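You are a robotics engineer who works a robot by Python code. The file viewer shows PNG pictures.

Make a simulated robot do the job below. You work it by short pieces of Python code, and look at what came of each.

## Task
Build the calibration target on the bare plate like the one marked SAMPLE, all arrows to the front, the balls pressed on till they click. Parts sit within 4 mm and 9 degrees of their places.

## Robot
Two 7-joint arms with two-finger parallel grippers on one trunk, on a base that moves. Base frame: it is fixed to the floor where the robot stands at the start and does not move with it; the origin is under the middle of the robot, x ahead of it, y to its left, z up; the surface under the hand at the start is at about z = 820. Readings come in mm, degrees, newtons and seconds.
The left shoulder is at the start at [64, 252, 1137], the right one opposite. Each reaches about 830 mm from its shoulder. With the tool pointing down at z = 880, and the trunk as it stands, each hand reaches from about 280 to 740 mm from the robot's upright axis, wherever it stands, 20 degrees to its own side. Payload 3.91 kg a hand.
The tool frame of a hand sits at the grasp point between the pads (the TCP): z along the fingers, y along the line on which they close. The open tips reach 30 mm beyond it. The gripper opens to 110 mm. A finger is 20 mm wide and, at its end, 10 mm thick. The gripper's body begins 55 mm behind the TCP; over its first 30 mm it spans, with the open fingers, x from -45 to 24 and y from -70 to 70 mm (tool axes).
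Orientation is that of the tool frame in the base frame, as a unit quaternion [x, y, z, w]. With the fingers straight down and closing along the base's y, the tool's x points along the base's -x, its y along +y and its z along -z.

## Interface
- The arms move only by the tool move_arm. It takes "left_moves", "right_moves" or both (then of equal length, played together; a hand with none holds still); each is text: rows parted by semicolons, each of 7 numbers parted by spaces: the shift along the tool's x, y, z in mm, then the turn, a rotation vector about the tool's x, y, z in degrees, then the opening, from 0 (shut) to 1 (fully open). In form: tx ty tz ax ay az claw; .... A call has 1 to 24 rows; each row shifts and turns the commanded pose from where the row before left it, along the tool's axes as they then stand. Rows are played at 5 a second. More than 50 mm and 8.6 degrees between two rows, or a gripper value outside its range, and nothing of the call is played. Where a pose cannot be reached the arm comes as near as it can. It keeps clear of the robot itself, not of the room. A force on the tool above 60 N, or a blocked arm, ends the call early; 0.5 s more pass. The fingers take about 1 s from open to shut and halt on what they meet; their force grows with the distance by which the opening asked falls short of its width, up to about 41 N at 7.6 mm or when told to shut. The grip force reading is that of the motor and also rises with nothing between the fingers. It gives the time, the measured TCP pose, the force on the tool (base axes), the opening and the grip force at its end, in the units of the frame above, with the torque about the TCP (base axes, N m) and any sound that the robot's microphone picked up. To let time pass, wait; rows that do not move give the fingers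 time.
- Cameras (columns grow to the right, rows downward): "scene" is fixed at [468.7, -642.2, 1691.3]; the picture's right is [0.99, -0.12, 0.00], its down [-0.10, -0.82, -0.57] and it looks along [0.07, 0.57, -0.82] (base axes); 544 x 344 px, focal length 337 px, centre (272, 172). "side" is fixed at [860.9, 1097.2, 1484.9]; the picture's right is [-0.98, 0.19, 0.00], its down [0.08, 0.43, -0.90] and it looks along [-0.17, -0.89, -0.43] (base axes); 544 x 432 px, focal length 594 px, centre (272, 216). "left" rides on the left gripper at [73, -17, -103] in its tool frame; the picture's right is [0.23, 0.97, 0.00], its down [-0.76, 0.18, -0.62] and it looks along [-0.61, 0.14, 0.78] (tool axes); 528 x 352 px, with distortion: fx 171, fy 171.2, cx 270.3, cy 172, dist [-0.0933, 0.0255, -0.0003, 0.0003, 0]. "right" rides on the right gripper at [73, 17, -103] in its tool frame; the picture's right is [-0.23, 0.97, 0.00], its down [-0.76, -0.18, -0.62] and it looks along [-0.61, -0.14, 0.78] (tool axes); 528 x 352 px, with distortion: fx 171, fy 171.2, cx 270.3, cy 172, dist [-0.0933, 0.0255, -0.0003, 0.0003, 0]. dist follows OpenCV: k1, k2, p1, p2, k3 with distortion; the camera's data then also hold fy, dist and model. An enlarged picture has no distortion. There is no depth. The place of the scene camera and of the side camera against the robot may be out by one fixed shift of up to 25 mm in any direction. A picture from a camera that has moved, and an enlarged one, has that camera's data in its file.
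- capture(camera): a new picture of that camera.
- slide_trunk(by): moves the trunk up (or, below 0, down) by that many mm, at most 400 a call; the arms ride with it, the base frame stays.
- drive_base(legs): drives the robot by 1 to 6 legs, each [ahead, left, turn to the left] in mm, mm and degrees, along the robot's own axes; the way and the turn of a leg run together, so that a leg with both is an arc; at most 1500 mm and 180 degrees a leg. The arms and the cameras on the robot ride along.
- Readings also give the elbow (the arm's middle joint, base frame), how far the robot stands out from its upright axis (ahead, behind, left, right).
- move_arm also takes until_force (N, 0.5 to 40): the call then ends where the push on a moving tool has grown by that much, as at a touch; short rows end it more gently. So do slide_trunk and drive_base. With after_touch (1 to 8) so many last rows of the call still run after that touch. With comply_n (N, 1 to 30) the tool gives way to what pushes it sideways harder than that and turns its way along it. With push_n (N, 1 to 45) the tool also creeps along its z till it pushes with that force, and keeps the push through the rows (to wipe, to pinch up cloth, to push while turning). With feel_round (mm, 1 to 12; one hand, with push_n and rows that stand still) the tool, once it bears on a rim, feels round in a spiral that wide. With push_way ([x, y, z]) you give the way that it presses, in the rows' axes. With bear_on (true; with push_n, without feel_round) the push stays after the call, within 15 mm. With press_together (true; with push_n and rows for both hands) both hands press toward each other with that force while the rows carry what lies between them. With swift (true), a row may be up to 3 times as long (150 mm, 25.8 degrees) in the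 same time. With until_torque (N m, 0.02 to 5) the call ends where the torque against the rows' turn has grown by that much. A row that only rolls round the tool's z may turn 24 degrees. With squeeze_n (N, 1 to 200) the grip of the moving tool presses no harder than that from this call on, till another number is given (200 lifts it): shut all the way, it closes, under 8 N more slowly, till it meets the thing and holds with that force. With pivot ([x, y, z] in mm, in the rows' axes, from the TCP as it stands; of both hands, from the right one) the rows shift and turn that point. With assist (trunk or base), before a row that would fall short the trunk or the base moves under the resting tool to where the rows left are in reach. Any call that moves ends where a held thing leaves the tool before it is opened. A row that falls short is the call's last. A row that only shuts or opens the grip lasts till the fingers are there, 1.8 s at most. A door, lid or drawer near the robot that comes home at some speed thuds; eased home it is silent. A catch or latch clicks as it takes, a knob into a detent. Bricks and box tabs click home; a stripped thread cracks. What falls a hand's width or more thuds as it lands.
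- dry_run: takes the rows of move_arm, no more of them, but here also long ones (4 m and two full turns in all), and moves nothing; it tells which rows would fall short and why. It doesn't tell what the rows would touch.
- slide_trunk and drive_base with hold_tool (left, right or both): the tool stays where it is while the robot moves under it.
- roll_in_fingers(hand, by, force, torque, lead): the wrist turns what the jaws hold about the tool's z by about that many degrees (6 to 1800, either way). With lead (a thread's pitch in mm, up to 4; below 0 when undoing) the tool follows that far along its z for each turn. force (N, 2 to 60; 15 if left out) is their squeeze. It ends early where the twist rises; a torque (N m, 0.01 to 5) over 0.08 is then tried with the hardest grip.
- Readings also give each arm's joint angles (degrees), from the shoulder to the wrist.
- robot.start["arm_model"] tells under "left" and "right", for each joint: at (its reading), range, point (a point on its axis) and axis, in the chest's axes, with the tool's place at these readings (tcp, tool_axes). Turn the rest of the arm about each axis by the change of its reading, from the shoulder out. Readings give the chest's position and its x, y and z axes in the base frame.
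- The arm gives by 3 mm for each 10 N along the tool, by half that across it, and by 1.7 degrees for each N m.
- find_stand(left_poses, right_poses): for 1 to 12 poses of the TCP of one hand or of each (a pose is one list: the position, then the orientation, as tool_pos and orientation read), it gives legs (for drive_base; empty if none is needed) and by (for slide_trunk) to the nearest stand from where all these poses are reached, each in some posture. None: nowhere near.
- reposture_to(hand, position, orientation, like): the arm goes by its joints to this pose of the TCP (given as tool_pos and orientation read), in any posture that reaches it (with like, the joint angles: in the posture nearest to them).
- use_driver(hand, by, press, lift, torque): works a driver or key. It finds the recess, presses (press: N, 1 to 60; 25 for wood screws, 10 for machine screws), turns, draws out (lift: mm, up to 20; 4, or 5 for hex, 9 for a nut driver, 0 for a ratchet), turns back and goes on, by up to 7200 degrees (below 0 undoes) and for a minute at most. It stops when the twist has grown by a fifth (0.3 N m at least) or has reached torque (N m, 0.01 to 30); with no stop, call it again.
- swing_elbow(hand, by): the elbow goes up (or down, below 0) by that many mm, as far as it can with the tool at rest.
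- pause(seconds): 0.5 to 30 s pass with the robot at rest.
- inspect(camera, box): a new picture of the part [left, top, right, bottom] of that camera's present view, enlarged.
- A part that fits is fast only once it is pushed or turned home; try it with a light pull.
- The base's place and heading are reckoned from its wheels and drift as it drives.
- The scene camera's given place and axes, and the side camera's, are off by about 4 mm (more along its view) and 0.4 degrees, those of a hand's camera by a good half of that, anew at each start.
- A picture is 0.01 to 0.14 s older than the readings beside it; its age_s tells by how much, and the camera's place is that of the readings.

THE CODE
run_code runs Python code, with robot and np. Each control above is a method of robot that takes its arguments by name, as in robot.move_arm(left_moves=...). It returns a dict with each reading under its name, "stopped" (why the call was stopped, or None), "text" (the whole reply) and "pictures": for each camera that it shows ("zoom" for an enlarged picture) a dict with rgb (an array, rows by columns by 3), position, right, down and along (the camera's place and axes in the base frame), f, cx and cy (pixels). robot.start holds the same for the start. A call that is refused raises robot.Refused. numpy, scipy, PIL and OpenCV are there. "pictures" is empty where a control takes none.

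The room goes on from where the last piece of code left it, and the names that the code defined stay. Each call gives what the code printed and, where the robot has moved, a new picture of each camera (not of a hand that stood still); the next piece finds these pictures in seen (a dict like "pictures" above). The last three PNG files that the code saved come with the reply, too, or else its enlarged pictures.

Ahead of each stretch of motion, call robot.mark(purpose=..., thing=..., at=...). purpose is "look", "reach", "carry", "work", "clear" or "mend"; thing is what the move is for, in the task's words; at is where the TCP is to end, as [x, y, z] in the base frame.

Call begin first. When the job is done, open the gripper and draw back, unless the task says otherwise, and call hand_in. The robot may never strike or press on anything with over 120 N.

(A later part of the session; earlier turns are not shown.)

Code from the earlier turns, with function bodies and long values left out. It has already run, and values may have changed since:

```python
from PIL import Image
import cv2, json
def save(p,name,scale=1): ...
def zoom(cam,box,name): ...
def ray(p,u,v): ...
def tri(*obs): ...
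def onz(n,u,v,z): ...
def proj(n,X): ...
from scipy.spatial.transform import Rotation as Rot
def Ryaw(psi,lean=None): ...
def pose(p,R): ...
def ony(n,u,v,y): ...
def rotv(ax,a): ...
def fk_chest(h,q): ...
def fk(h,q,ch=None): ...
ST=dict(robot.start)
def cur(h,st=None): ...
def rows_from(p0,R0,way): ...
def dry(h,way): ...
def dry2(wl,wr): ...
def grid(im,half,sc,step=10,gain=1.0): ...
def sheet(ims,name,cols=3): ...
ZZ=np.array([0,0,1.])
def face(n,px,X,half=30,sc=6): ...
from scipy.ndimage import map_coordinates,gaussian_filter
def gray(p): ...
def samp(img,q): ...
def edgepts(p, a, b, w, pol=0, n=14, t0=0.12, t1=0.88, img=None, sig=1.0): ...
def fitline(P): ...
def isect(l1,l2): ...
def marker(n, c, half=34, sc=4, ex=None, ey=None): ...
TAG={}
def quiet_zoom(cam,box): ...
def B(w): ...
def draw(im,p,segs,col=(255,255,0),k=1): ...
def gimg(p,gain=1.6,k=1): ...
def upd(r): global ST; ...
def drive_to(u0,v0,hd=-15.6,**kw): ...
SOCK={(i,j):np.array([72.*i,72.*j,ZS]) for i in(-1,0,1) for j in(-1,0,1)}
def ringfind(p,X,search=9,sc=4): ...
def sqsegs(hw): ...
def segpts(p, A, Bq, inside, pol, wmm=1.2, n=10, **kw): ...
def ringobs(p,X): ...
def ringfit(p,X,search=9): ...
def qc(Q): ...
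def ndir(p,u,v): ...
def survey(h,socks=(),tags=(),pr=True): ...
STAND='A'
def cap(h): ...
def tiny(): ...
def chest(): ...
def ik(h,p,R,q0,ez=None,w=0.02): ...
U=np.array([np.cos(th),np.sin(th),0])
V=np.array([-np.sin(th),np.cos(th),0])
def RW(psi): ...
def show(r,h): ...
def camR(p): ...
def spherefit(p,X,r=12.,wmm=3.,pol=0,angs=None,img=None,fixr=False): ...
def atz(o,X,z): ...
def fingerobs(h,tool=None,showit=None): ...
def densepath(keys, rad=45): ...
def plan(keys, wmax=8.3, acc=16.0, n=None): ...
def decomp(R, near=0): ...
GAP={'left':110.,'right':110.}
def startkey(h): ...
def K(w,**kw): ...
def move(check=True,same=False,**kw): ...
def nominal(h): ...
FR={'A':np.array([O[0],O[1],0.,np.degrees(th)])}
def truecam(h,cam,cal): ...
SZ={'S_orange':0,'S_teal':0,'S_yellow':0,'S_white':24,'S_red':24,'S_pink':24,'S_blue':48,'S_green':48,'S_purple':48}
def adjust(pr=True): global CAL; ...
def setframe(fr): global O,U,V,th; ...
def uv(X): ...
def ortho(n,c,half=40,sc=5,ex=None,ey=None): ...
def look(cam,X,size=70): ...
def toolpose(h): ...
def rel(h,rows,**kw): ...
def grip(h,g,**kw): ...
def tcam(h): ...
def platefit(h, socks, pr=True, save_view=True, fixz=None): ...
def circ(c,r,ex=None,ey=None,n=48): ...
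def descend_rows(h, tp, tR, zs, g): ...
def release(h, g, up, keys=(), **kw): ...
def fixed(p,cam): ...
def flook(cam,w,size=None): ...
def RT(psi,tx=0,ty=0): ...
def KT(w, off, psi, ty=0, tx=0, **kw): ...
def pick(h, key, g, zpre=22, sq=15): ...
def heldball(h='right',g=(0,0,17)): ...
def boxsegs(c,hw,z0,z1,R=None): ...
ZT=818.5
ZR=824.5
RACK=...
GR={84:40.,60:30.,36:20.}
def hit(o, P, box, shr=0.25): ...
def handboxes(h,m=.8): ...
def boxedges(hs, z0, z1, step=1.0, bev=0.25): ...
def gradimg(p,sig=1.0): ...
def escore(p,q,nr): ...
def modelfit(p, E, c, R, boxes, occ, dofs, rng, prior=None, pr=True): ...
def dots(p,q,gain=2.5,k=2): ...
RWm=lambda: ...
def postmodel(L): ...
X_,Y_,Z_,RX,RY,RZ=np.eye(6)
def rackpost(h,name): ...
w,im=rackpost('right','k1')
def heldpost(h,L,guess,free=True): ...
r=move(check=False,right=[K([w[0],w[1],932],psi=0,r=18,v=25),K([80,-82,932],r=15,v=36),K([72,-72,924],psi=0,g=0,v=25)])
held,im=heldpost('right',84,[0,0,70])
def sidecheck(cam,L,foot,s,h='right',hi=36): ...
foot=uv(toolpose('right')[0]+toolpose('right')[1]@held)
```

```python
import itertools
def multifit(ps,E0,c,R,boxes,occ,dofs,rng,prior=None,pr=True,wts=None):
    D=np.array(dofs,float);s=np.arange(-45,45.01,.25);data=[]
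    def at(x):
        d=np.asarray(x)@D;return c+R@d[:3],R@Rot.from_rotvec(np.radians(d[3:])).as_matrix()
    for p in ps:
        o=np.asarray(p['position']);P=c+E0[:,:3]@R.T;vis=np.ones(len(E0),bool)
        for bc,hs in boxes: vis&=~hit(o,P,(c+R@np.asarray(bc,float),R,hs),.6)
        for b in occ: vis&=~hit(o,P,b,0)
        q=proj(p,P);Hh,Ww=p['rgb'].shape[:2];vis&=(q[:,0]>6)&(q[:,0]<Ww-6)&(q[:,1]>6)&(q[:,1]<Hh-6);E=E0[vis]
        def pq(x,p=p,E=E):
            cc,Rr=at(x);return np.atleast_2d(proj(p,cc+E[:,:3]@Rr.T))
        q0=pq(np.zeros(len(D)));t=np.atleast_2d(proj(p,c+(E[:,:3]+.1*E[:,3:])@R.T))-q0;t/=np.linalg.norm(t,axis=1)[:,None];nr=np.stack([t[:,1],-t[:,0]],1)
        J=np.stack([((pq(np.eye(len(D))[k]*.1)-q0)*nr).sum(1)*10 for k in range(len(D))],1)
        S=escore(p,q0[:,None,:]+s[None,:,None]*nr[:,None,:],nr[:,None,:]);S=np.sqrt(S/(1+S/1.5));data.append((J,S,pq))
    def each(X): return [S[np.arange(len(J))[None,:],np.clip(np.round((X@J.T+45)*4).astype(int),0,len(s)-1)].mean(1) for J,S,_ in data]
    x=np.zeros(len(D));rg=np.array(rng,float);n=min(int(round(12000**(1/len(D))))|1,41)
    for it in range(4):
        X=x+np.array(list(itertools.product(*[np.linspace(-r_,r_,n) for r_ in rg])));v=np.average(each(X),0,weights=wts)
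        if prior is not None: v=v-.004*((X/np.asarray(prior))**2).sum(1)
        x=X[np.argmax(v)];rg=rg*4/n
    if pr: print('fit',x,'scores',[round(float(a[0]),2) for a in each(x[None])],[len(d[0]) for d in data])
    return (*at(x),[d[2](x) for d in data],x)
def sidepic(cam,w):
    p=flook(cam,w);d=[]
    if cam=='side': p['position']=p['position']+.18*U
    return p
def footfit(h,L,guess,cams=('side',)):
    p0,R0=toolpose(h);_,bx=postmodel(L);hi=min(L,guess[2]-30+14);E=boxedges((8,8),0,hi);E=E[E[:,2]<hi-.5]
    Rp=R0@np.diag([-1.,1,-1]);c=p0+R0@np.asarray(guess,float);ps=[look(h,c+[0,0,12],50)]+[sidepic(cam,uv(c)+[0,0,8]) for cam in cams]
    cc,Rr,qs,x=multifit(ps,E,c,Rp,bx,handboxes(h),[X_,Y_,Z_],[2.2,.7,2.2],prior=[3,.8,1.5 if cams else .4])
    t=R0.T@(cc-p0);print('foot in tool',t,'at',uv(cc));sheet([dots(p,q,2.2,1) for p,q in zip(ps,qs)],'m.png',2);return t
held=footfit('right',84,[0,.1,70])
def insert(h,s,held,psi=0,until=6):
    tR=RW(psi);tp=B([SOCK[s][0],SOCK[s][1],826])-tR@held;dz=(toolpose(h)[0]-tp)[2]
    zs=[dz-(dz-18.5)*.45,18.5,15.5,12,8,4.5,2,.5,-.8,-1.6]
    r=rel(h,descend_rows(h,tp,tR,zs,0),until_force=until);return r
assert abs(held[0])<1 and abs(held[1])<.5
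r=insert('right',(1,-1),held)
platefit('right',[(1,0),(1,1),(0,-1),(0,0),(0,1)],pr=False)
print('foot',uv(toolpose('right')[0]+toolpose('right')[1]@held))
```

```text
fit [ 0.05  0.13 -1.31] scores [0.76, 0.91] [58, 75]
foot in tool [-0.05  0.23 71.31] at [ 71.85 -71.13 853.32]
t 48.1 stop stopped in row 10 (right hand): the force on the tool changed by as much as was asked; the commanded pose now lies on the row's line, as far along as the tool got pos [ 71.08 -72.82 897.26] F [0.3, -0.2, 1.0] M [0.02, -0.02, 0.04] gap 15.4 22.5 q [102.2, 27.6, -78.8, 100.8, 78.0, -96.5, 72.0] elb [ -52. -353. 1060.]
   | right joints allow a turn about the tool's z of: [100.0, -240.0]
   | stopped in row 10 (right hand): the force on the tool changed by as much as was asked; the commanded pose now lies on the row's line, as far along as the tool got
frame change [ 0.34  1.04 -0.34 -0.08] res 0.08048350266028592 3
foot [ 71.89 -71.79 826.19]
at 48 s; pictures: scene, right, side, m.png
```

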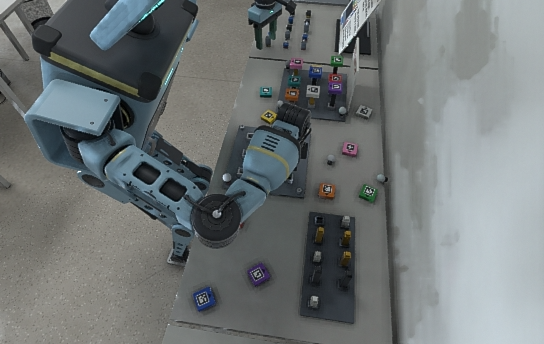

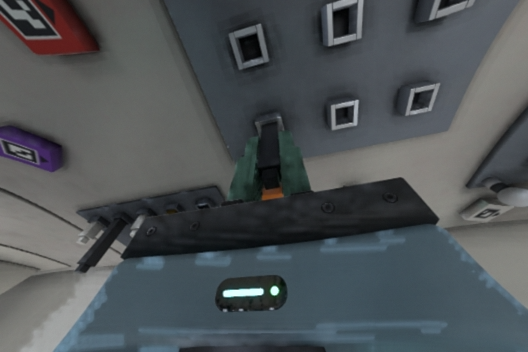

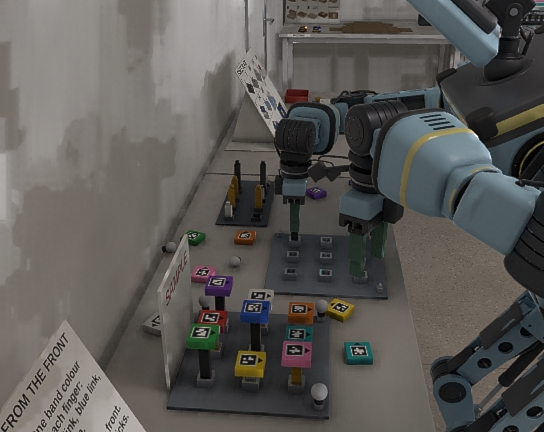

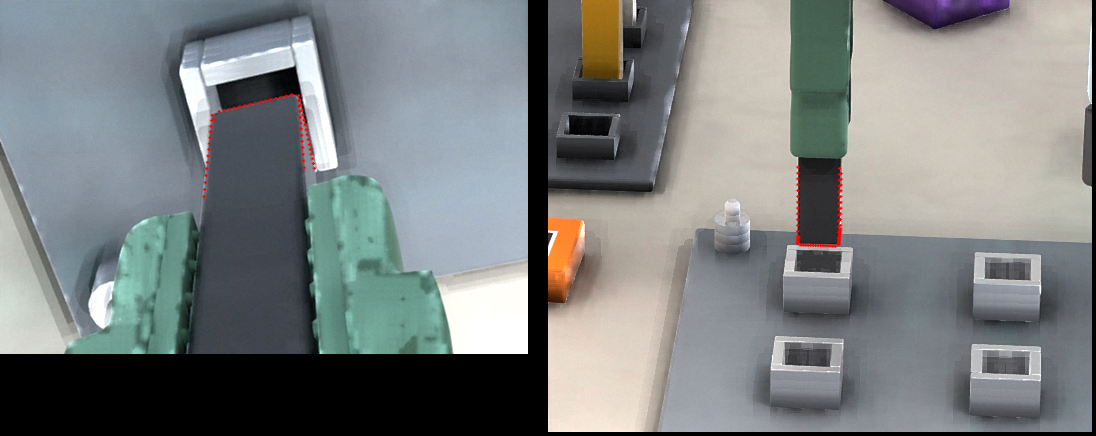

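```python
WORLD={}
def wbox(name,c,hs,z0,z1,yaw=0): WORLD[name]=(np.array([c[0],c[1],(z0+z1)/2]),rotv(ZZ,np.radians(yaw)),np.array([hs[0],hs[1],(z1-z0)/2]))
wbox('table',(101,0),(262.5,1500),780,ZT);wbox('wall',(478,0),(100,1500),0,2000);wbox('plate',(0,0),(124,128),ZT,826);wbox('rack',(209,-311),(60,140),ZT,834.5)
for s in SOCK: wbox('sock%d%d'%s,SOCK[s],(12.7,12.7),826,842)
wbox('pinFL',(-108,112),(7,7),826,848);wbox('pinBR',(108,-112),(7,7),826,848);wbox('ballFR',(-108,-112),(12,12),826,871)
wbox('splate',(114.3,330),(124,128),ZT,826);wbox('sign',(243,345),(4,103),ZT,1010)
for n,c in(('a',(6.3,218)),('b',(222.3,218)),('c',(6.3,442))): wbox('sball'+n,c,(12,12),826,871)
def tagcentre(k): a=np.radians(TAG[k][1]);return TAG[k][0]+4.0*np.array([np.cos(a),np.sin(a),0])
for k in TAG:
    c=tagcentre(k);wbox(k,c,(22,22),c[2]-15,c[2],TAG[k][1])
    if k in SZ: wbox(k+'p',c,(8,8),826,c[2]-15)
for k,(u_,v_,L) in RACK.items(): wbox(k,(u_,v_),(8,8),ZR,ZR+L+8)
wbox('ball2',(353,-29),(17,12.5),ZT,844);wbox('ball3',(193,30),(13,17),ZT,844)
def surf(lo,hi,d=5.):
    g=[np.linspace(a,b,max(2,int((b-a)/d)+2)) for a,b in zip(lo,hi)];P=np.array(np.meshgrid(*g)).reshape(3,-1).T
    return P[(np.isclose(P,lo)|np.isclose(P,hi)).any(1)]
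def handpts(h,g,heldbox=None):
    g=g/2;cy=17 if h=='right' else -17;S={}
    S['finger']=np.concatenate([surf([-10,g,5],[10,g+10,30],4),surf([-12,g,-55],[12,g+17,5])]);S['finger']=np.r_[S['finger'],S['finger']*[1,-1,1]]
    S['body']=np.concatenate([surf([-24,-max(52,g+17),-85],[24,max(52,g+17),-55],7),surf([-46,-22,-125],[-20,22,-55],7),surf([-32,-50,-135],[32,50,-85],8)])
    S['wrist']=surf([-50,-50,-245],[50,50,-140],10);S['camera']=surf([30,cy-21,-135],[100,cy+21,-86],7)
    if heldbox is not None: S['held']=surf(*heldbox,4)
    return S
def clearance(h,ws,heldbox=None,skip=(),gfix=None,top=4,first=0):
    Rw=RWm();best={};p0,R0=toolpose(h);prev=(p0,R0,GAP[h]/110)
    for n,(p,R,g) in enumerate(ws):
        S=handpts(h,gfix or g*110,heldbox)
        for f in((.33,.66,1) if n>=first else ()):
            pp=uv(prev[0]+(p-prev[0])*f);RR=Rw.T@prev[1]@Rot.from_rotvec(f*Rot.from_matrix(prev[1].T@R).as_rotvec()).as_matrix()
            for part,P in S.items():
                Pw=pp+P@RR.T;m=Pw.mean(0);rad=np.linalg.norm(Pw-m,axis=1).max()
                for k,(c,Rb,hs) in WORLD.items():
                    if k in skip or np.linalg.norm(np.maximum(np.abs((m-c)@Rb)-hs,0))>rad+40: continue
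                    d=np.abs((Pw-c)@Rb)-hs;d=(np.linalg.norm(np.maximum(d,0),axis=1)+np.minimum(d.max(1),0)).min()
                    if d<best.get((part,k),(99,))[0]: best[(part,k)]=(d,n)
        prev=(p,R,g)
    out=sorted([(round(float(d),1),k,n) for k,(d,n) in best.items()]);print('clear',len(ws),'rows',out[:top]);return out[0][0] if out else 99
def preview(h,keys,g0=None,**kw):
    k0=startkey(h)
    if g0 is not None: k0['g']=g0
    g_=GAP[h];GAP[h]=k0['g'];c=clearance(h,plan([k0]+keys),**kw);GAP[h]=g_;return c
PLACED={}
def placed(name,s):
    L=RACK[name][2];PLACED[s]=L;wbox(name,SOCK[s],(8,8),826,826+L+8)
placed('k1',(1,-1));ZR=824.0
def topost(name,via=(),zc=962):
    h='right';u_,v_,L=RACK[name];zg=ZR+GR[L]+30;setframe(FR[STAND]);p=uv(toolpose(h)[0])
    keys=list(via)+[K([u_,v_,max(zc,ZR+L+8+45)],psi=0,g=34,r=30),K([u_,v_,zg+22],psi=0,g=34,v=28)]
    c=preview(h,[dict(p=toolpose(h)[0]+[0,0,zc-p[2]],r=30)]+keys,g0=34);assert c>4
    robot.mark(purpose='clear',thing='post',at=B([p[0],p[1],zc]).tolist())
    r=release(h,34,zc-p[2],keys,mark=dict(purpose='reach',thing='post',at=B([u_,v_,zg]).tolist()));assert not r['stopped']
    w,im=rackpost(h,name);print(w);Image.fromarray(im).resize((528,354)).save('a.png');return w
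FR['A']=FR['A']+[1.2,.8,.3,0]
w=topost('y1',zc=970)
```

```text
clear 11 rows [(6.7, ('finger', 'k1'), 2), (9.0, ('finger', 'y1'), 9), (22.2, ('finger', 'w1'), 10), (27.8, ('finger', 'sock1-1'), 0)]
t 51.2 stop None pos [ 174.38 -258.22  907.08] F [-0.2, 0.1, 0.5] M [-0.02, 0.0, -0.02] gap 34.4 0.0 q [104.6, 40.8, -75.7, 80.1, 79.4, -94.5, 37.8] elb [ -82. -418. 1081.]
   | right joints allow a turn about the tool's z of: [130.0, -210.0]
fit [-0.69 -0.66  1.92] score 0.773 185
[ 173.51 -256.06  825.92]
at 51 s; pictures: scene, right, side, a.png
```

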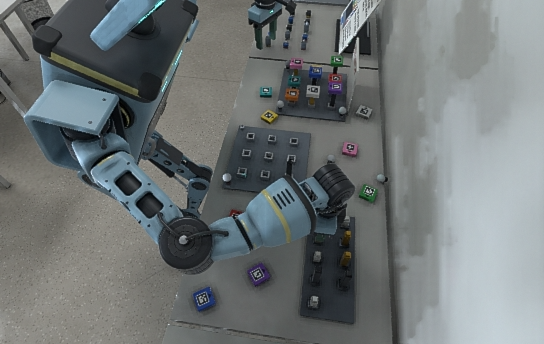

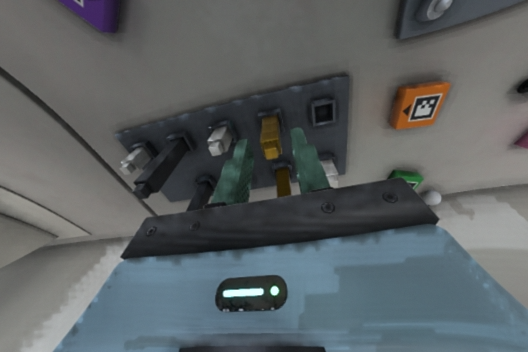

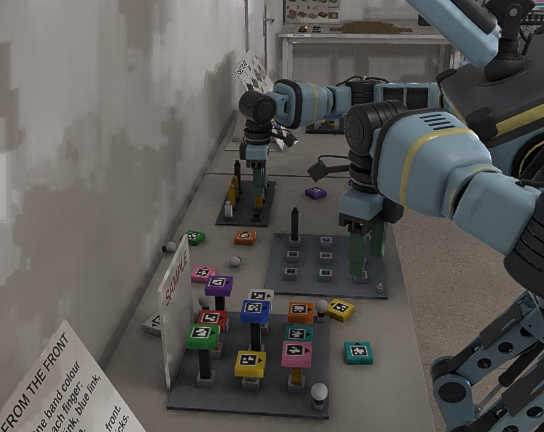

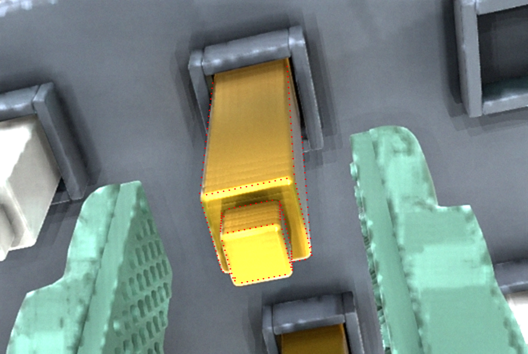

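```python
def carrypost(name,w,s,via,zlift=None,cams=('side',)):
    h='right';L=RACK[name][2];off=GR[L]+30
    r=pick(h,K(w+[0,0,off],psi=0),34,zpre=12,sq=25);assert 13<ST['right_finger_gap']<17.5 and not r['stopped']
    off+=1.0;zl=(zlift or 858)+off
    keys=[K([w[0],w[1],zl],psi=0,r=18 if zlift is None else 30,v=28)]+[K([a,b,z+off],r=r_,v=40) for a,b,z,r_ in via]+[K([SOCK[s][0],SOCK[s][1],854+off],psi=0,g=0,v=28)]
    c=preview(h,keys,heldbox=([-8,-8,off-L-8],[8,8,off]),skip=(name,'rack'),gfix=16,first=2);assert c>6
    robot.mark(purpose='carry',thing='post',at=B([SOCK[s][0],SOCK[s][1],826+off]).tolist())
    r=move(right=keys);assert not r['stopped']
    f=platefit(h,[t for t in SOCK if t not in PLACED and t!=s and t[0]<=s[0] and t[0]>=s[0]-1],pr=False)
    return footfit(h,L,[0,.15,off],cams)
held=carrypost('y1',w,(1,0),[(128,-10,864,60)])
```

```text
t 53.2 stop None pos [ 171.87 -257.08  885.98] F [-0.4, -0.2, -0.3] M [-0.03, 0.0, -0.01] gap 15.2 25.3 q [102.3, 41.0, -75.7, 80.2, 78.3, -92.2, 38.2] elb [ -86. -420. 1071.]
   | right joints allow a turn about the tool's z of: [130.0, -210.0]
clear 11 rows [(12.0, ('held', 'sock10'), 10), (25.4, ('held', 'pinBR'), 6), (27.5, ('finger', 'k1'), 8), (28.0, ('held', 'plate'), 10)]
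t 55.8 stop None pos [ 70.63  -0.7  912.58] F [0.0, 0.5, -0.2] M [-0.01, -0.01, 0.0] gap 15.2 25.9 q [103.7, 15.7, -78.2, 93.2, 77.8, -98.7, 75.9] elb [ -30. -286. 1063.]
   | right joints allow a turn about the tool's z of: [100.0, -240.0]
frame change [ 0.23 -0.21  0.57  0.03] res 0.08163003215512821 3
fit [ 1.3   0.22 -1.27] scores [0.69, 0.77] [52, 67]
foot in tool [-1.3   0.37 62.27] at [ 73.68   1.69 851.83]
at 56 s; pictures: scene, right, side, m.png
```

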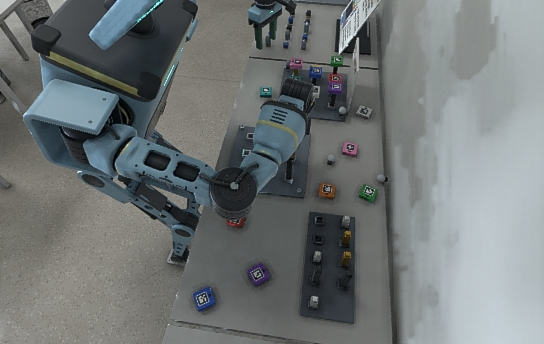

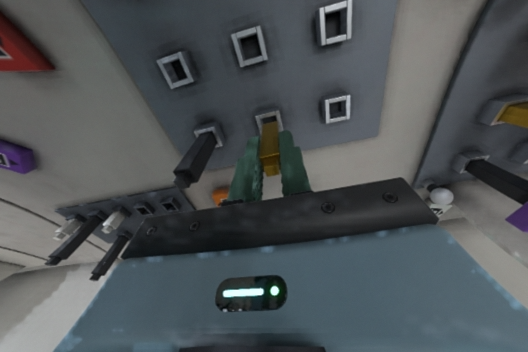

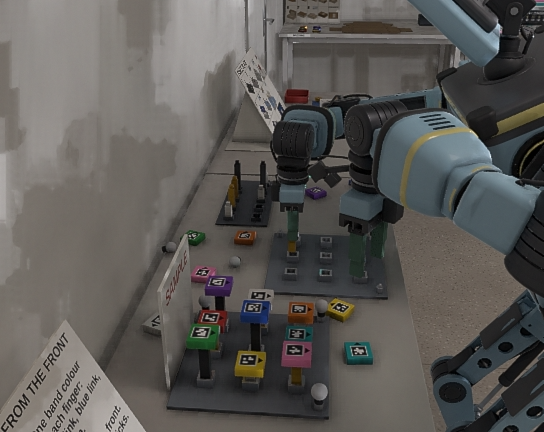

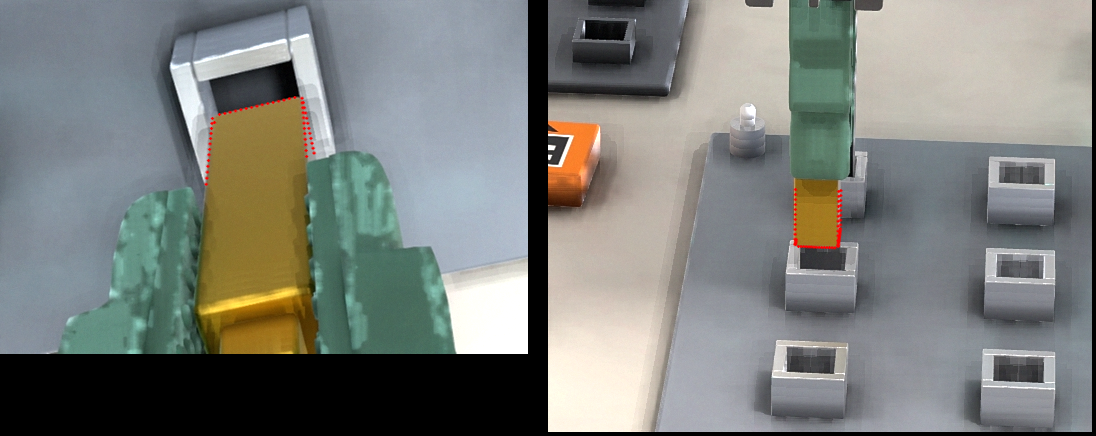

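```python
def seatpost(name,s,held):
    h='right';robot.mark(purpose='carry',thing='post',at=(B([SOCK[s][0],SOCK[s][1],826])-RW(0)@held).tolist())
    r=insert(h,s,held)
    platefit(h,[t for t in SOCK if t not in PLACED and t!=s and t[0]<=s[0] and t[0]>=s[0]-1],pr=False)
    f=uv(toolpose(h)[0]+toolpose(h)[1]@held);print('foot',f);assert f[2]<828;placed(name,s)
def postmodel(L): L=L+1;return np.r_[boxedges((8,8),0,L),boxedges((5,5),L,L+8)],[([0,0,L/2],[8,8,L/2]),([0,0,L+4],[5,5,4])]
seatpost('y1',(1,0),held)
w=topost('k2',zc=970)
```

```text
t 58.0 stop None pos [ 70.02  -0.92 887.71] F [0.3, 1.2, 4.3] M [0.04, -0.01, -0.01] gap 15.2 25.7 q [101.3, 16.3, -79.4, 93.2, 75.5, -96.6, 74.9] elb [ -35. -291. 1047.]
   | right joints allow a turn about the tool's z of: [100.0, -250.0]
frame change [-0.74  0.77 -1.04 -0.1 ] res 0.0059080722223541215 2
foot [ 71.91  -0.44 826.62]
clear 14 rows [(8.1, ('finger', 'y1'), 0), (8.3, ('finger', 'k2'), 11), (19.0, ('finger', 'k1'), 3), (19.4, ('finger', 'sock10'), 0)]
t 62.3 stop None pos [ 173.05 -368.53  917.08] F [0.2, -0.8, 0.1] M [0.0, -0.02, 0.01] gap 34.3 0.1 q [105.9, 50.5, -76.0, 75.1, 81.5, -93.4, 24.0] elb [-121. -468. 1094.]
   | right joints allow a turn about the tool's z of: [150.0, -190.0]
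fit [ 2.3  -0.59 -0.42] score 0.684 188
[ 176.5  -367.79  823.58]
at 62 s; pictures: scene, right, side, a.png
```

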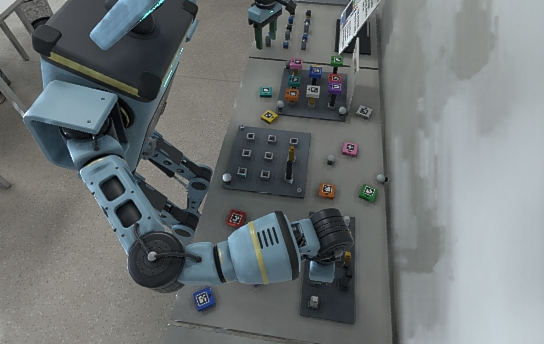

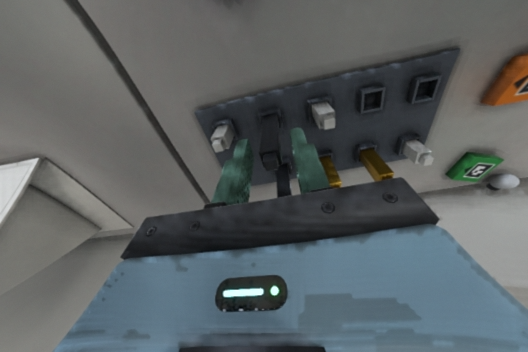

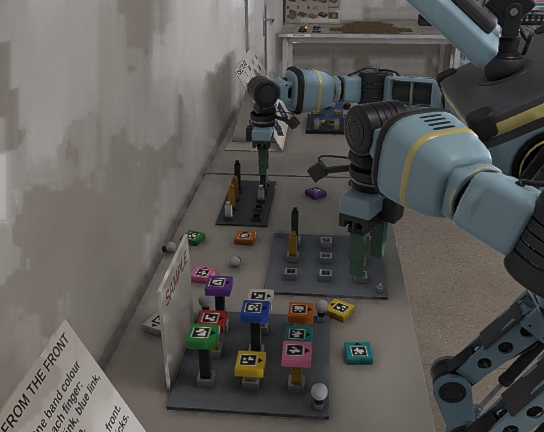

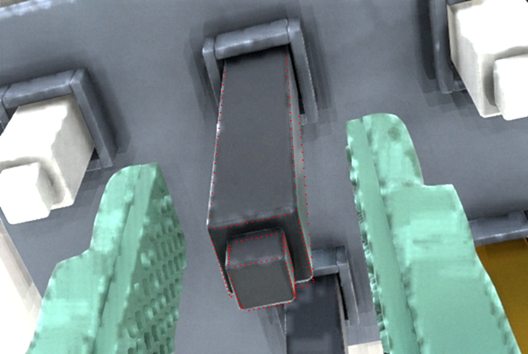

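```python
held=carrypost('k2',w,(1,1),[(126,62,872,55)],zlift=888)
```

```text
t 64.4 stop None pos [ 176.53 -369.4   891.38] F [-0.5, -0.3, 0.0] M [0.01, 0.0, 0.01] gap 15.3 24.5 q [103.4, 49.8, -76.1, 73.8, 80.4, -90.6, 23.3] elb [-120. -465. 1083.]
   | right joints allow a turn about the tool's z of: [150.0, -190.0]
clear 17 rows [(12.0, ('held', 'sock11'), 16), (16.8, ('held', 'w1'), 4), (28.0, ('held', 'plate'), 16), (35.5, ('held', 'table'), 16)]
t 68.3 stop None pos [ 71.35  73.2  923.48] F [-0.1, -0.1, 0.2] M [-0.01, 0.0, 0.0] gap 15.3 24.4 q [106.8, 3.7, -80.1, 82.3, 78.7, -97.6, 77.5] elb [ -21. -215. 1078.]
   | right joints allow a turn about the tool's z of: [100.0, -250.0]
frame change [-0.91 -0.2  -1.17 -0.04] res 0.04468088190117214 3
fit [-1.6   0.18 -2.53] scores [0.54, 0.7] [58, 71]
foot in tool [ 1.6   0.33 73.53] at [ 70.98  75.28 851.82]
at 68 s; pictures: scene, right, side, m.png
```

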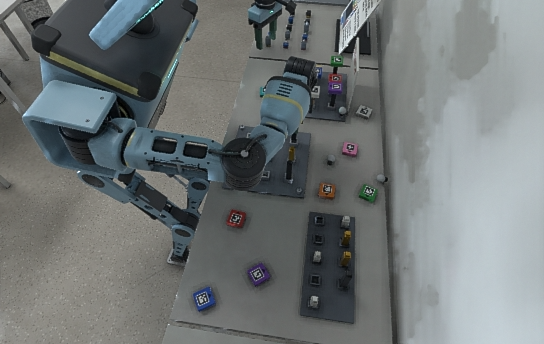

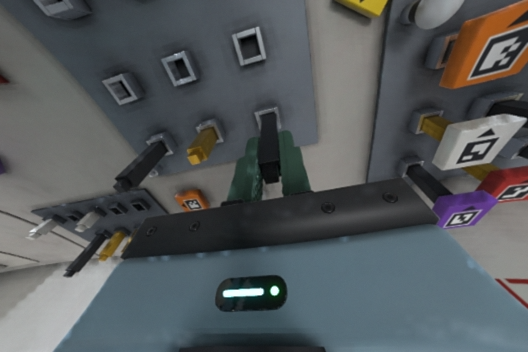

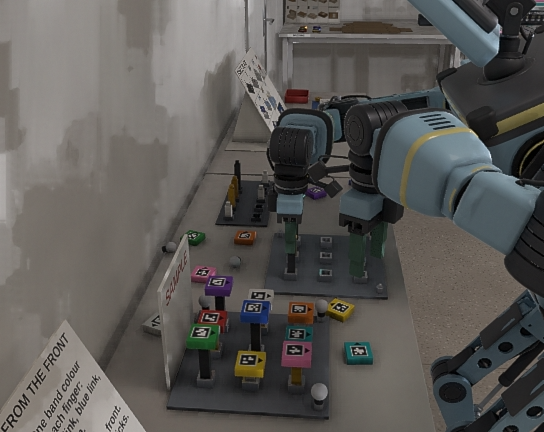

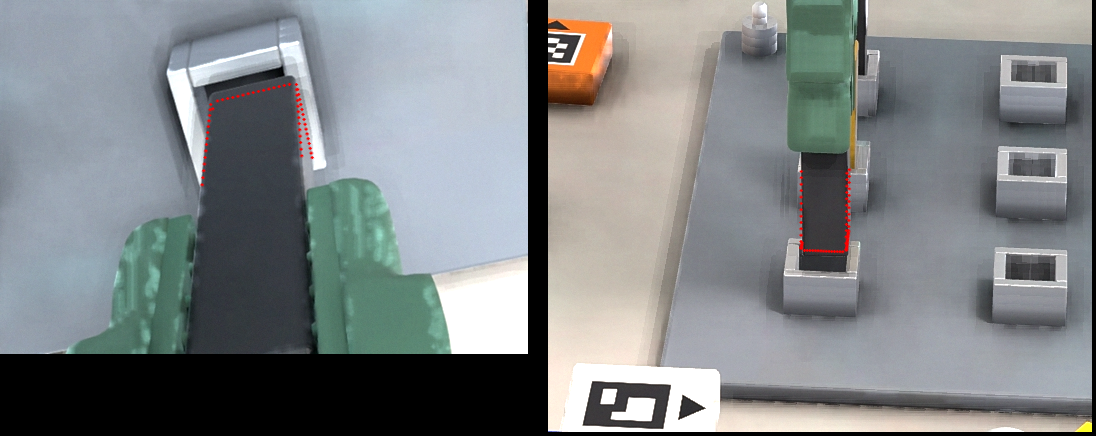

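```python
def footfit(h,L,guess,cams=('side',),rz=3,tilt=False):
    p0,R0=toolpose(h);_,bx=postmodel(L);hi=min(L,guess[2]-30+14);E=boxedges((8,8),0,hi);E=E[E[:,2]<hi-.5]
    Rp=R0@np.diag([-1.,1,-1]);c=p0+R0@np.asarray(guess,float);ps=[look(h,c+[0,0,12],50)]+[sidepic(cam,uv(c)+[0,0,8]) for cam in cams]
    dofs=[X_,Y_,Z_]+([RY] if tilt else []);rng=[3,.7,rz]+([3] if tilt else []);pri=[4,.8,max(rz,2.5) if cams else .4]+([4] if tilt else [])
    cc,Rr,qs,x=multifit(ps,E,c,Rp,bx,handboxes(h),dofs,rng,prior=pri)
    t=R0.T@(cc-p0);print('foot in tool',t,'at',uv(cc));sheet([dots(p,q,2.6,1) for p,q in zip(ps,qs)],'m.png',2);return t
held=footfit('right',84,[1.5,.2,76],rz=4,tilt=True)
t,im=heldpost('right',84,held);Image.fromarray(im).save('a.png')
```

```text
fit [-0.79  0.06 -0.15  0.89] scores [0.71, 0.68] [64, 74]
foot in tool [ 2.29  0.26 76.15] at [ 70.29  75.22 849.2 ]
fit [-0.76  0.33  2.46] score 0.688 140
post foot in tool [ 3.05  0.59 73.69] at [ 69.54  75.54 851.67]
at 68 s; pictures: m.png, a.png
```

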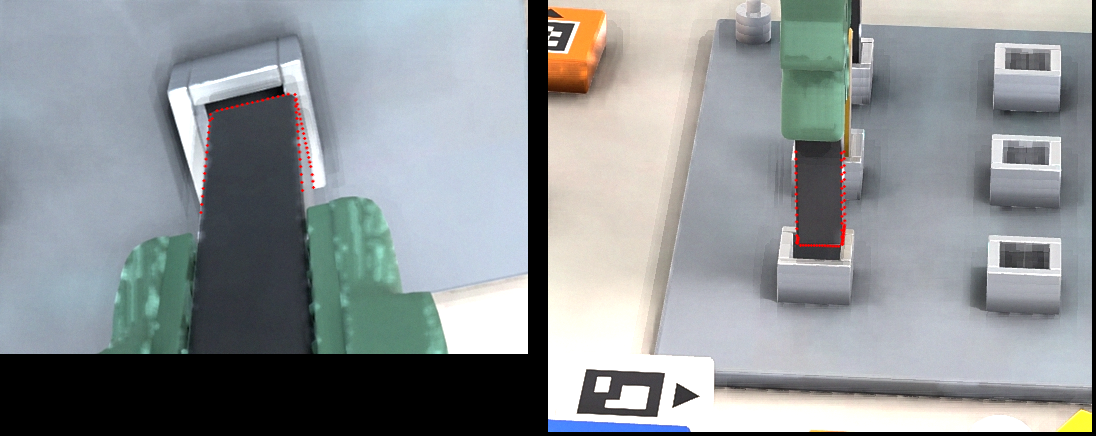

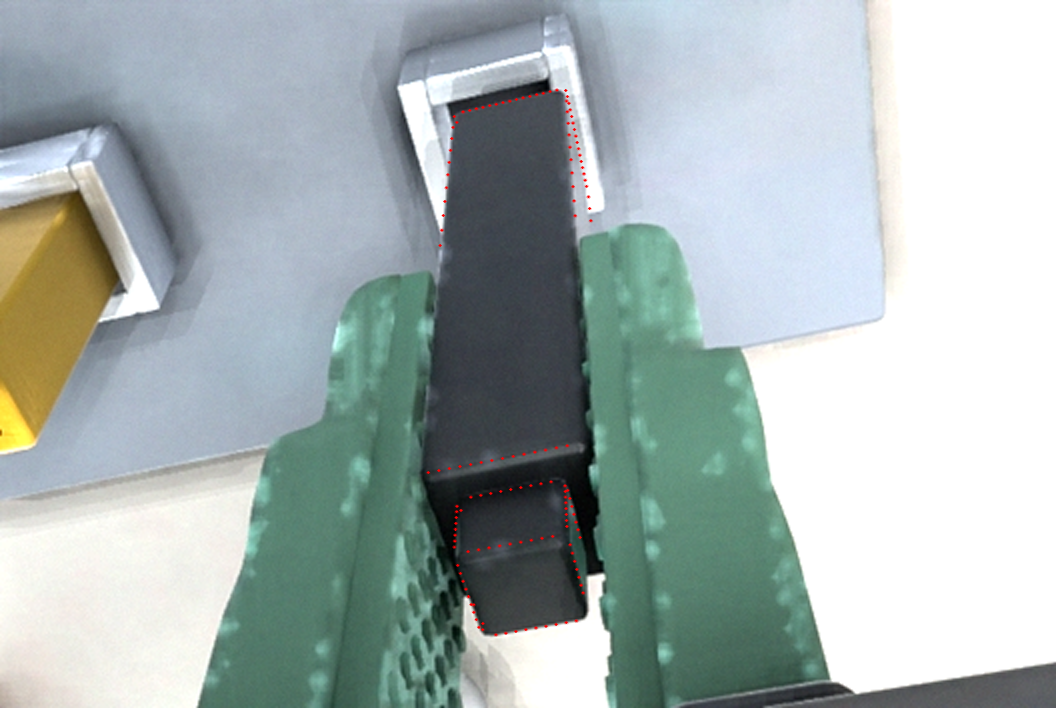

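```python
seatpost('k2',(1,1),held)
w=topost('y2',zc=972)
```

```text
t 70.6 stop None pos [ 73.91  71.1  903.24] F [0.6, 2.3, 2.3] M [0.16, 0.0, -0.02] gap 15.3 24.2 q [105.5, 4.3, -82.3, 81.9, 77.7, -95.1, 76.8] elb [ -24. -219. 1071.]
   | right joints allow a turn about the tool's z of: [100.0, -250.0]
frame change [-0.63 -0.24  0.87  0.  ] res 0.0042174111937782754 2
foot [ 72.2   71.75 826.47]
clear 14 rows [(4.2, ('finger', 'k2'), 2), (9.0, ('finger', 'y2'), 12), (16.4, ('finger', 'y3'), 13), (22.3, ('finger', 'w3'), 13)]
t 74.7 stop None pos [ 244.84 -255.67  906.88] F [0.1, 0.7, -0.7] M [-0.01, 0.0, -0.03] gap 34.4 0.0 q [108.1, 27.8, -77.3, 52.7, 78.5, -92.0, 24.4] elb [ -47. -355. 1091.]
   | right joints allow a turn about the tool's z of: [150.0, -190.0]
fit [-2.63 -0.2  -0.52] score 0.702 185
[ 241.67 -255.5   823.48]
at 75 s; pictures: scene, right, side, a.png
```

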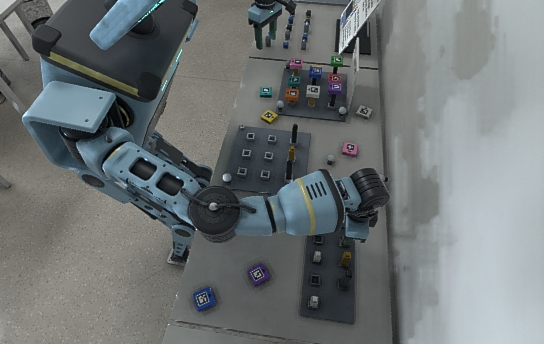

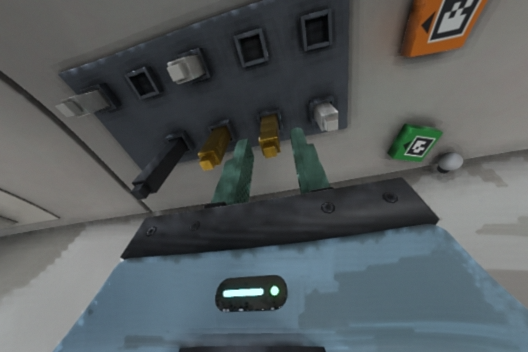

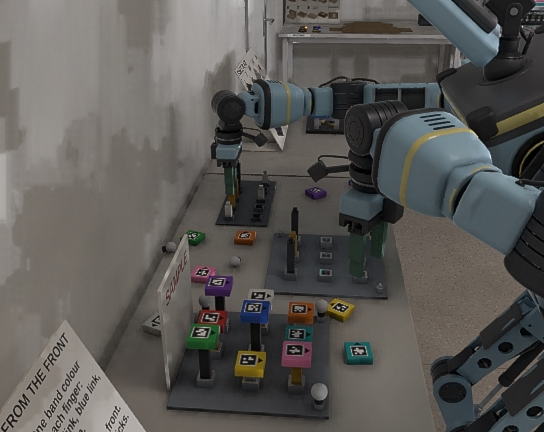

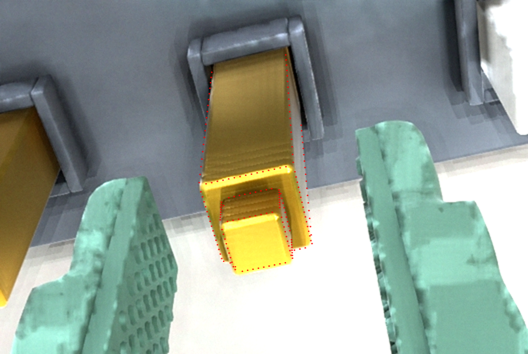

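```python
def toppic(h):
    return quiet_zoom(h,[226,105,314,200])
def carrypost(name,w,s,via,zlift=None,cams=('side',),vmax=40,sq=25):
    h='right';L=RACK[name][2];off=GR[L]+30
    r=pick(h,K(w+[0,0,off],psi=0),34,zpre=12,sq=sq);assert 13<ST['right_finger_gap']<17.5 and not r['stopped']
    pa=toppic(h);t0,_=heldpost(h,L,[0,.1,off])
    off+=1.0;zl=(zlift or 861)+off
    keys=[K([w[0],w[1],zl],psi=0,r=18 if zlift is None else 30,v=min(28,vmax))]+[K([a,b,z+off],r=r_,v=vmax) for a,b,z,r_ in via]+[K([SOCK[s][0],SOCK[s][1],857+off],psi=0,g=0,v=min(28,vmax))]
    c=preview(h,keys,heldbox=([-8,-8,off-L-8],[8,8,off]),skip=(name,'rack'),gfix=16,first=2);assert c>6
    robot.mark(purpose='carry',thing='post',at=B([SOCK[s][0],SOCK[s][1],826+off]).tolist())
    r=move(right=keys);assert not r['stopped']
    pb=toppic(h);t1,_=heldpost(h,L,t0);sheet([gimg(pa,2),gimg(pb,2)],'a.png',2)
    f=platefit(h,[t for t in SOCK if t not in PLACED and t!=s and t[0]<=s[0] and t[0]>=s[0]-1],pr=False)
    return footfit(h,L,t1,cams)
held=carrypost('y2',w,(0,-1),[(8,-140,864,50)])
```

```text
t 76.9 stop None pos [ 242.37 -255.76  883.88] F [0.1, -0.1, -0.3] M [0.01, 0.02, -0.03] gap 15.3 25.7 q [105.9, 27.8, -77.2, 52.9, 77.6, -90.1, 24.4] elb [ -50. -355. 1078.]
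   | right joints allow a turn about the tool's z of: [150.0, -190.0]
fit [ 1.6   0.1  -1.29] score 0.754 123
post foot in tool [-1.6   0.2  61.29] at [ 244.35 -255.27  823.87]
clear 12 rows [(15.0, ('held', 'sock0-1'), 11), (29.5, ('finger', 'w3'), 2), (30.6, ('held', 'w3'), 2), (31.0, ('held', 'plate'), 11)]
t 79.7 stop None pos [ -0.31 -72.2  912.58] F [0.2, 0.5, 0.3] M [0.02, -0.02, 0.02] gap 15.5 26.1 q [102.5, 30.8, -79.2, 116.8, 80.2, -98.6, 84.6] elb [ -62. -371. 1063.]
   | right joints allow a turn about the tool's z of: [90.0, -250.0]
fit [ 0.14 -0.02 -0.16] score 0.802 118
post foot in tool [-1.74  0.18 61.45] at [  2.46 -71.2  853.2 ]
frame change [-0.26 -0.07  1.08 -0.09] res 0.010722363955210312 2
fit [-0.88  0.05  2.12] scores [0.82, 0.74] [48, 85]
foot in tool [-0.86  0.23 59.34] at [  1.91 -71.   854.24]
at 80 s; pictures: scene, right, side, a.png, m.png
```

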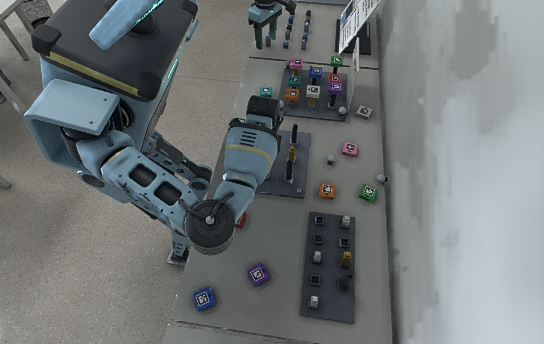

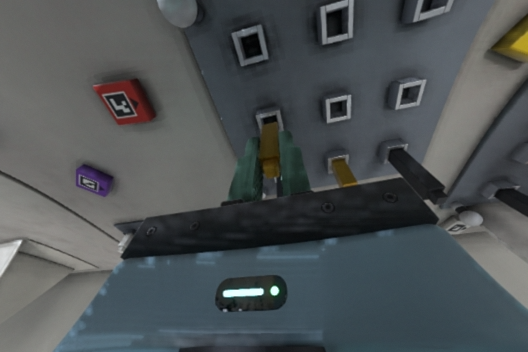

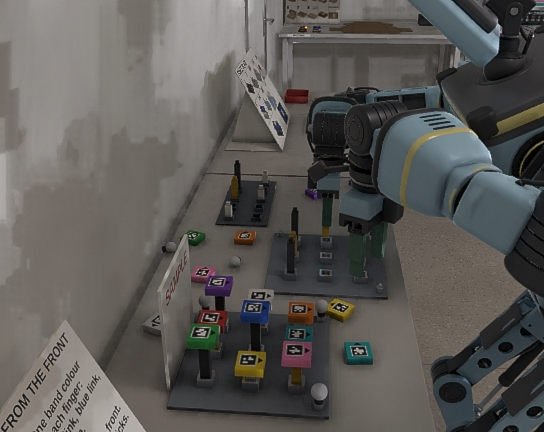

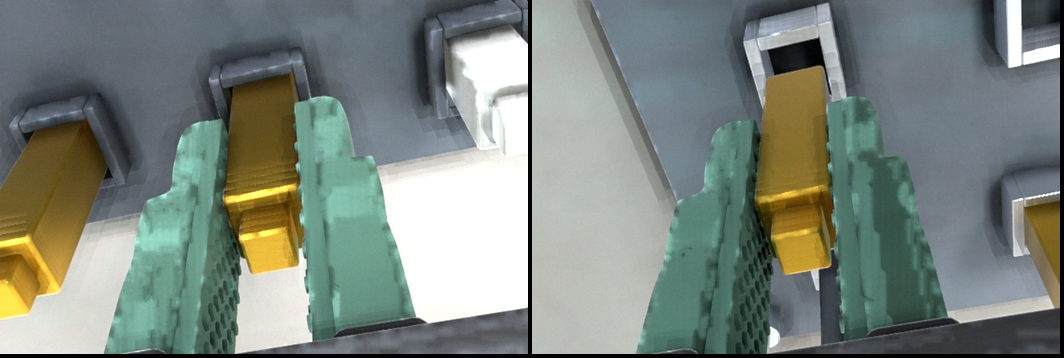

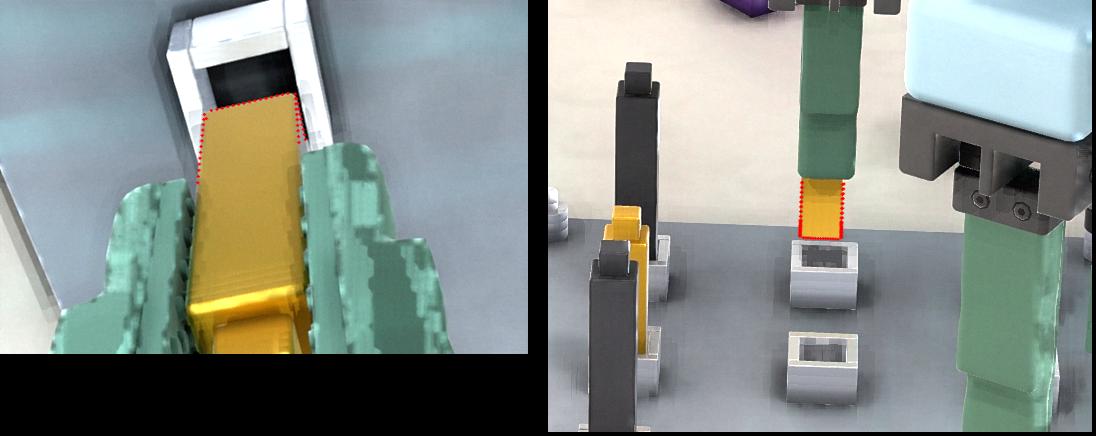

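```python
seatpost('y2',(0,-1),held)
w=topost('k3',zc=965)
```

```text
t 82.0 stop None pos [ -1.59 -72.95 884.7 ] F [-0.1, -0.4, 2.3] M [0.02, -0.01, -0.01] gap 15.5 25.1 q [99.7, 31.3, -81.1, 116.5, 76.5, -96.5, 83.9] elb [ -63. -373. 1050.]
   | right joints allow a turn about the tool's z of: [90.0, -250.0]
too few sockets
foot [  0.01 -73.32 825.39]
clear 14 rows [(6.3, ('finger', 'k3'), 11), (7.4, ('finger', 'y2'), 0), (16.5, ('finger', 'sock0-1'), 0), (20.9, ('finger', 'y3'), 13)]
t 85.8 stop None pos [ 245.98 -367.34  914.08] F [0.4, 0.1, 0.5] M [0.0, -0.01, -0.03] gap 34.4 0.1 q [108.3, 34.1, -74.1, 44.6, 77.1, -92.6, 9.6] elb [ -61. -390. 1095.]
   | right joints allow a turn about the tool's z of: [160.0, -180.0]
fit [-0.14 -0.98 -0.63] score 0.711 188
[ 244.16 -368.18  823.37]
at 86 s; pictures: scene, right, side, a.png
```

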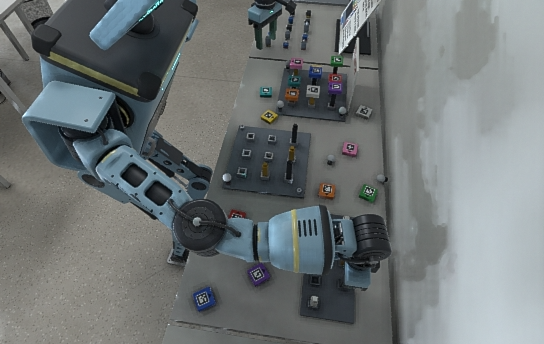

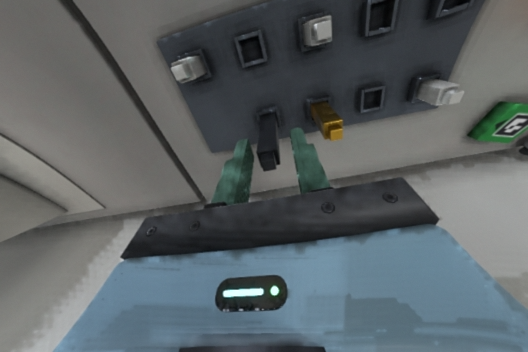

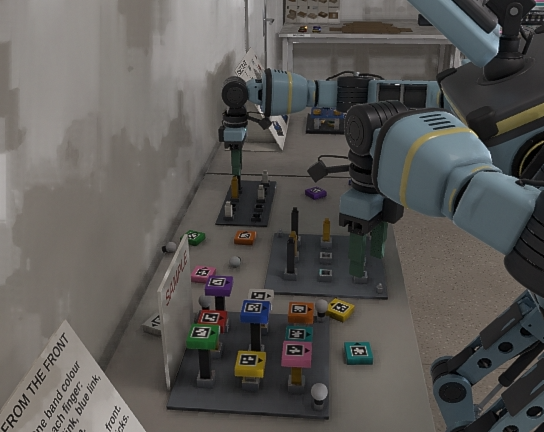

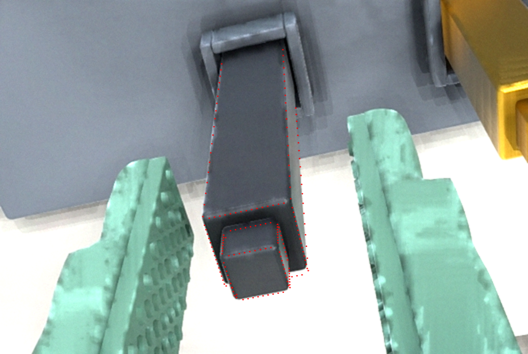

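```python
held=carrypost('k3',w,(0,0),[(15,-130,918,60),(0,0,918,30)],zlift=905)
```

```text
t 87.7 stop None pos [ 245.13 -367.27  891.98] F [-0.6, -0.7, -0.7] M [-0.02, 0.02, 0.02] gap 15.6 25.5 q [107.2, 33.9, -76.5, 43.5, 78.6, -89.6, 8.7] elb [ -61. -387. 1089.]
   | right joints allow a turn about the tool's z of: [160.0, -180.0]
fit [-1.15  0.27  1.78] score 0.725 118
post foot in tool [ 1.15  0.37 68.22] at [ 243.86 -367.77  825.5 ]
clear 18 rows [(15.0, ('held', 'sock00'), 17), (22.1, ('held', 'y3'), 4), (24.0, ('held', 'y2'), 12), (31.0, ('held', 'plate'), 17)]
t 91.7 stop None pos [  1.73  -0.73 928.78] F [0.2, 0.3, 0.1] M [0.02, -0.01, 0.05] gap 15.6 25.2 q [108.5, 18.8, -83.3, 108.7, 83.6, -96.3, 89.6] elb [ -33. -306. 1089.]
   | right joints allow a turn about the tool's z of: [80.0, -260.0]
fit [-0.2   0.05  0.29] score 0.718 118
post foot in tool [ 1.35  0.42 67.93] at [  0.51   0.98 861.09]
frame change [-0.93 -0.32  0.29  0.03] res 0.07496763112532889 3
fit [ 0.41 -0.18 -0.47] scores [0.66, 0.84] [60, 91]
foot in tool [ 0.94  0.24 68.4 ] at [  1.73   1.37 860.33]
at 92 s; pictures: scene, right, side, a.png, m.png
```

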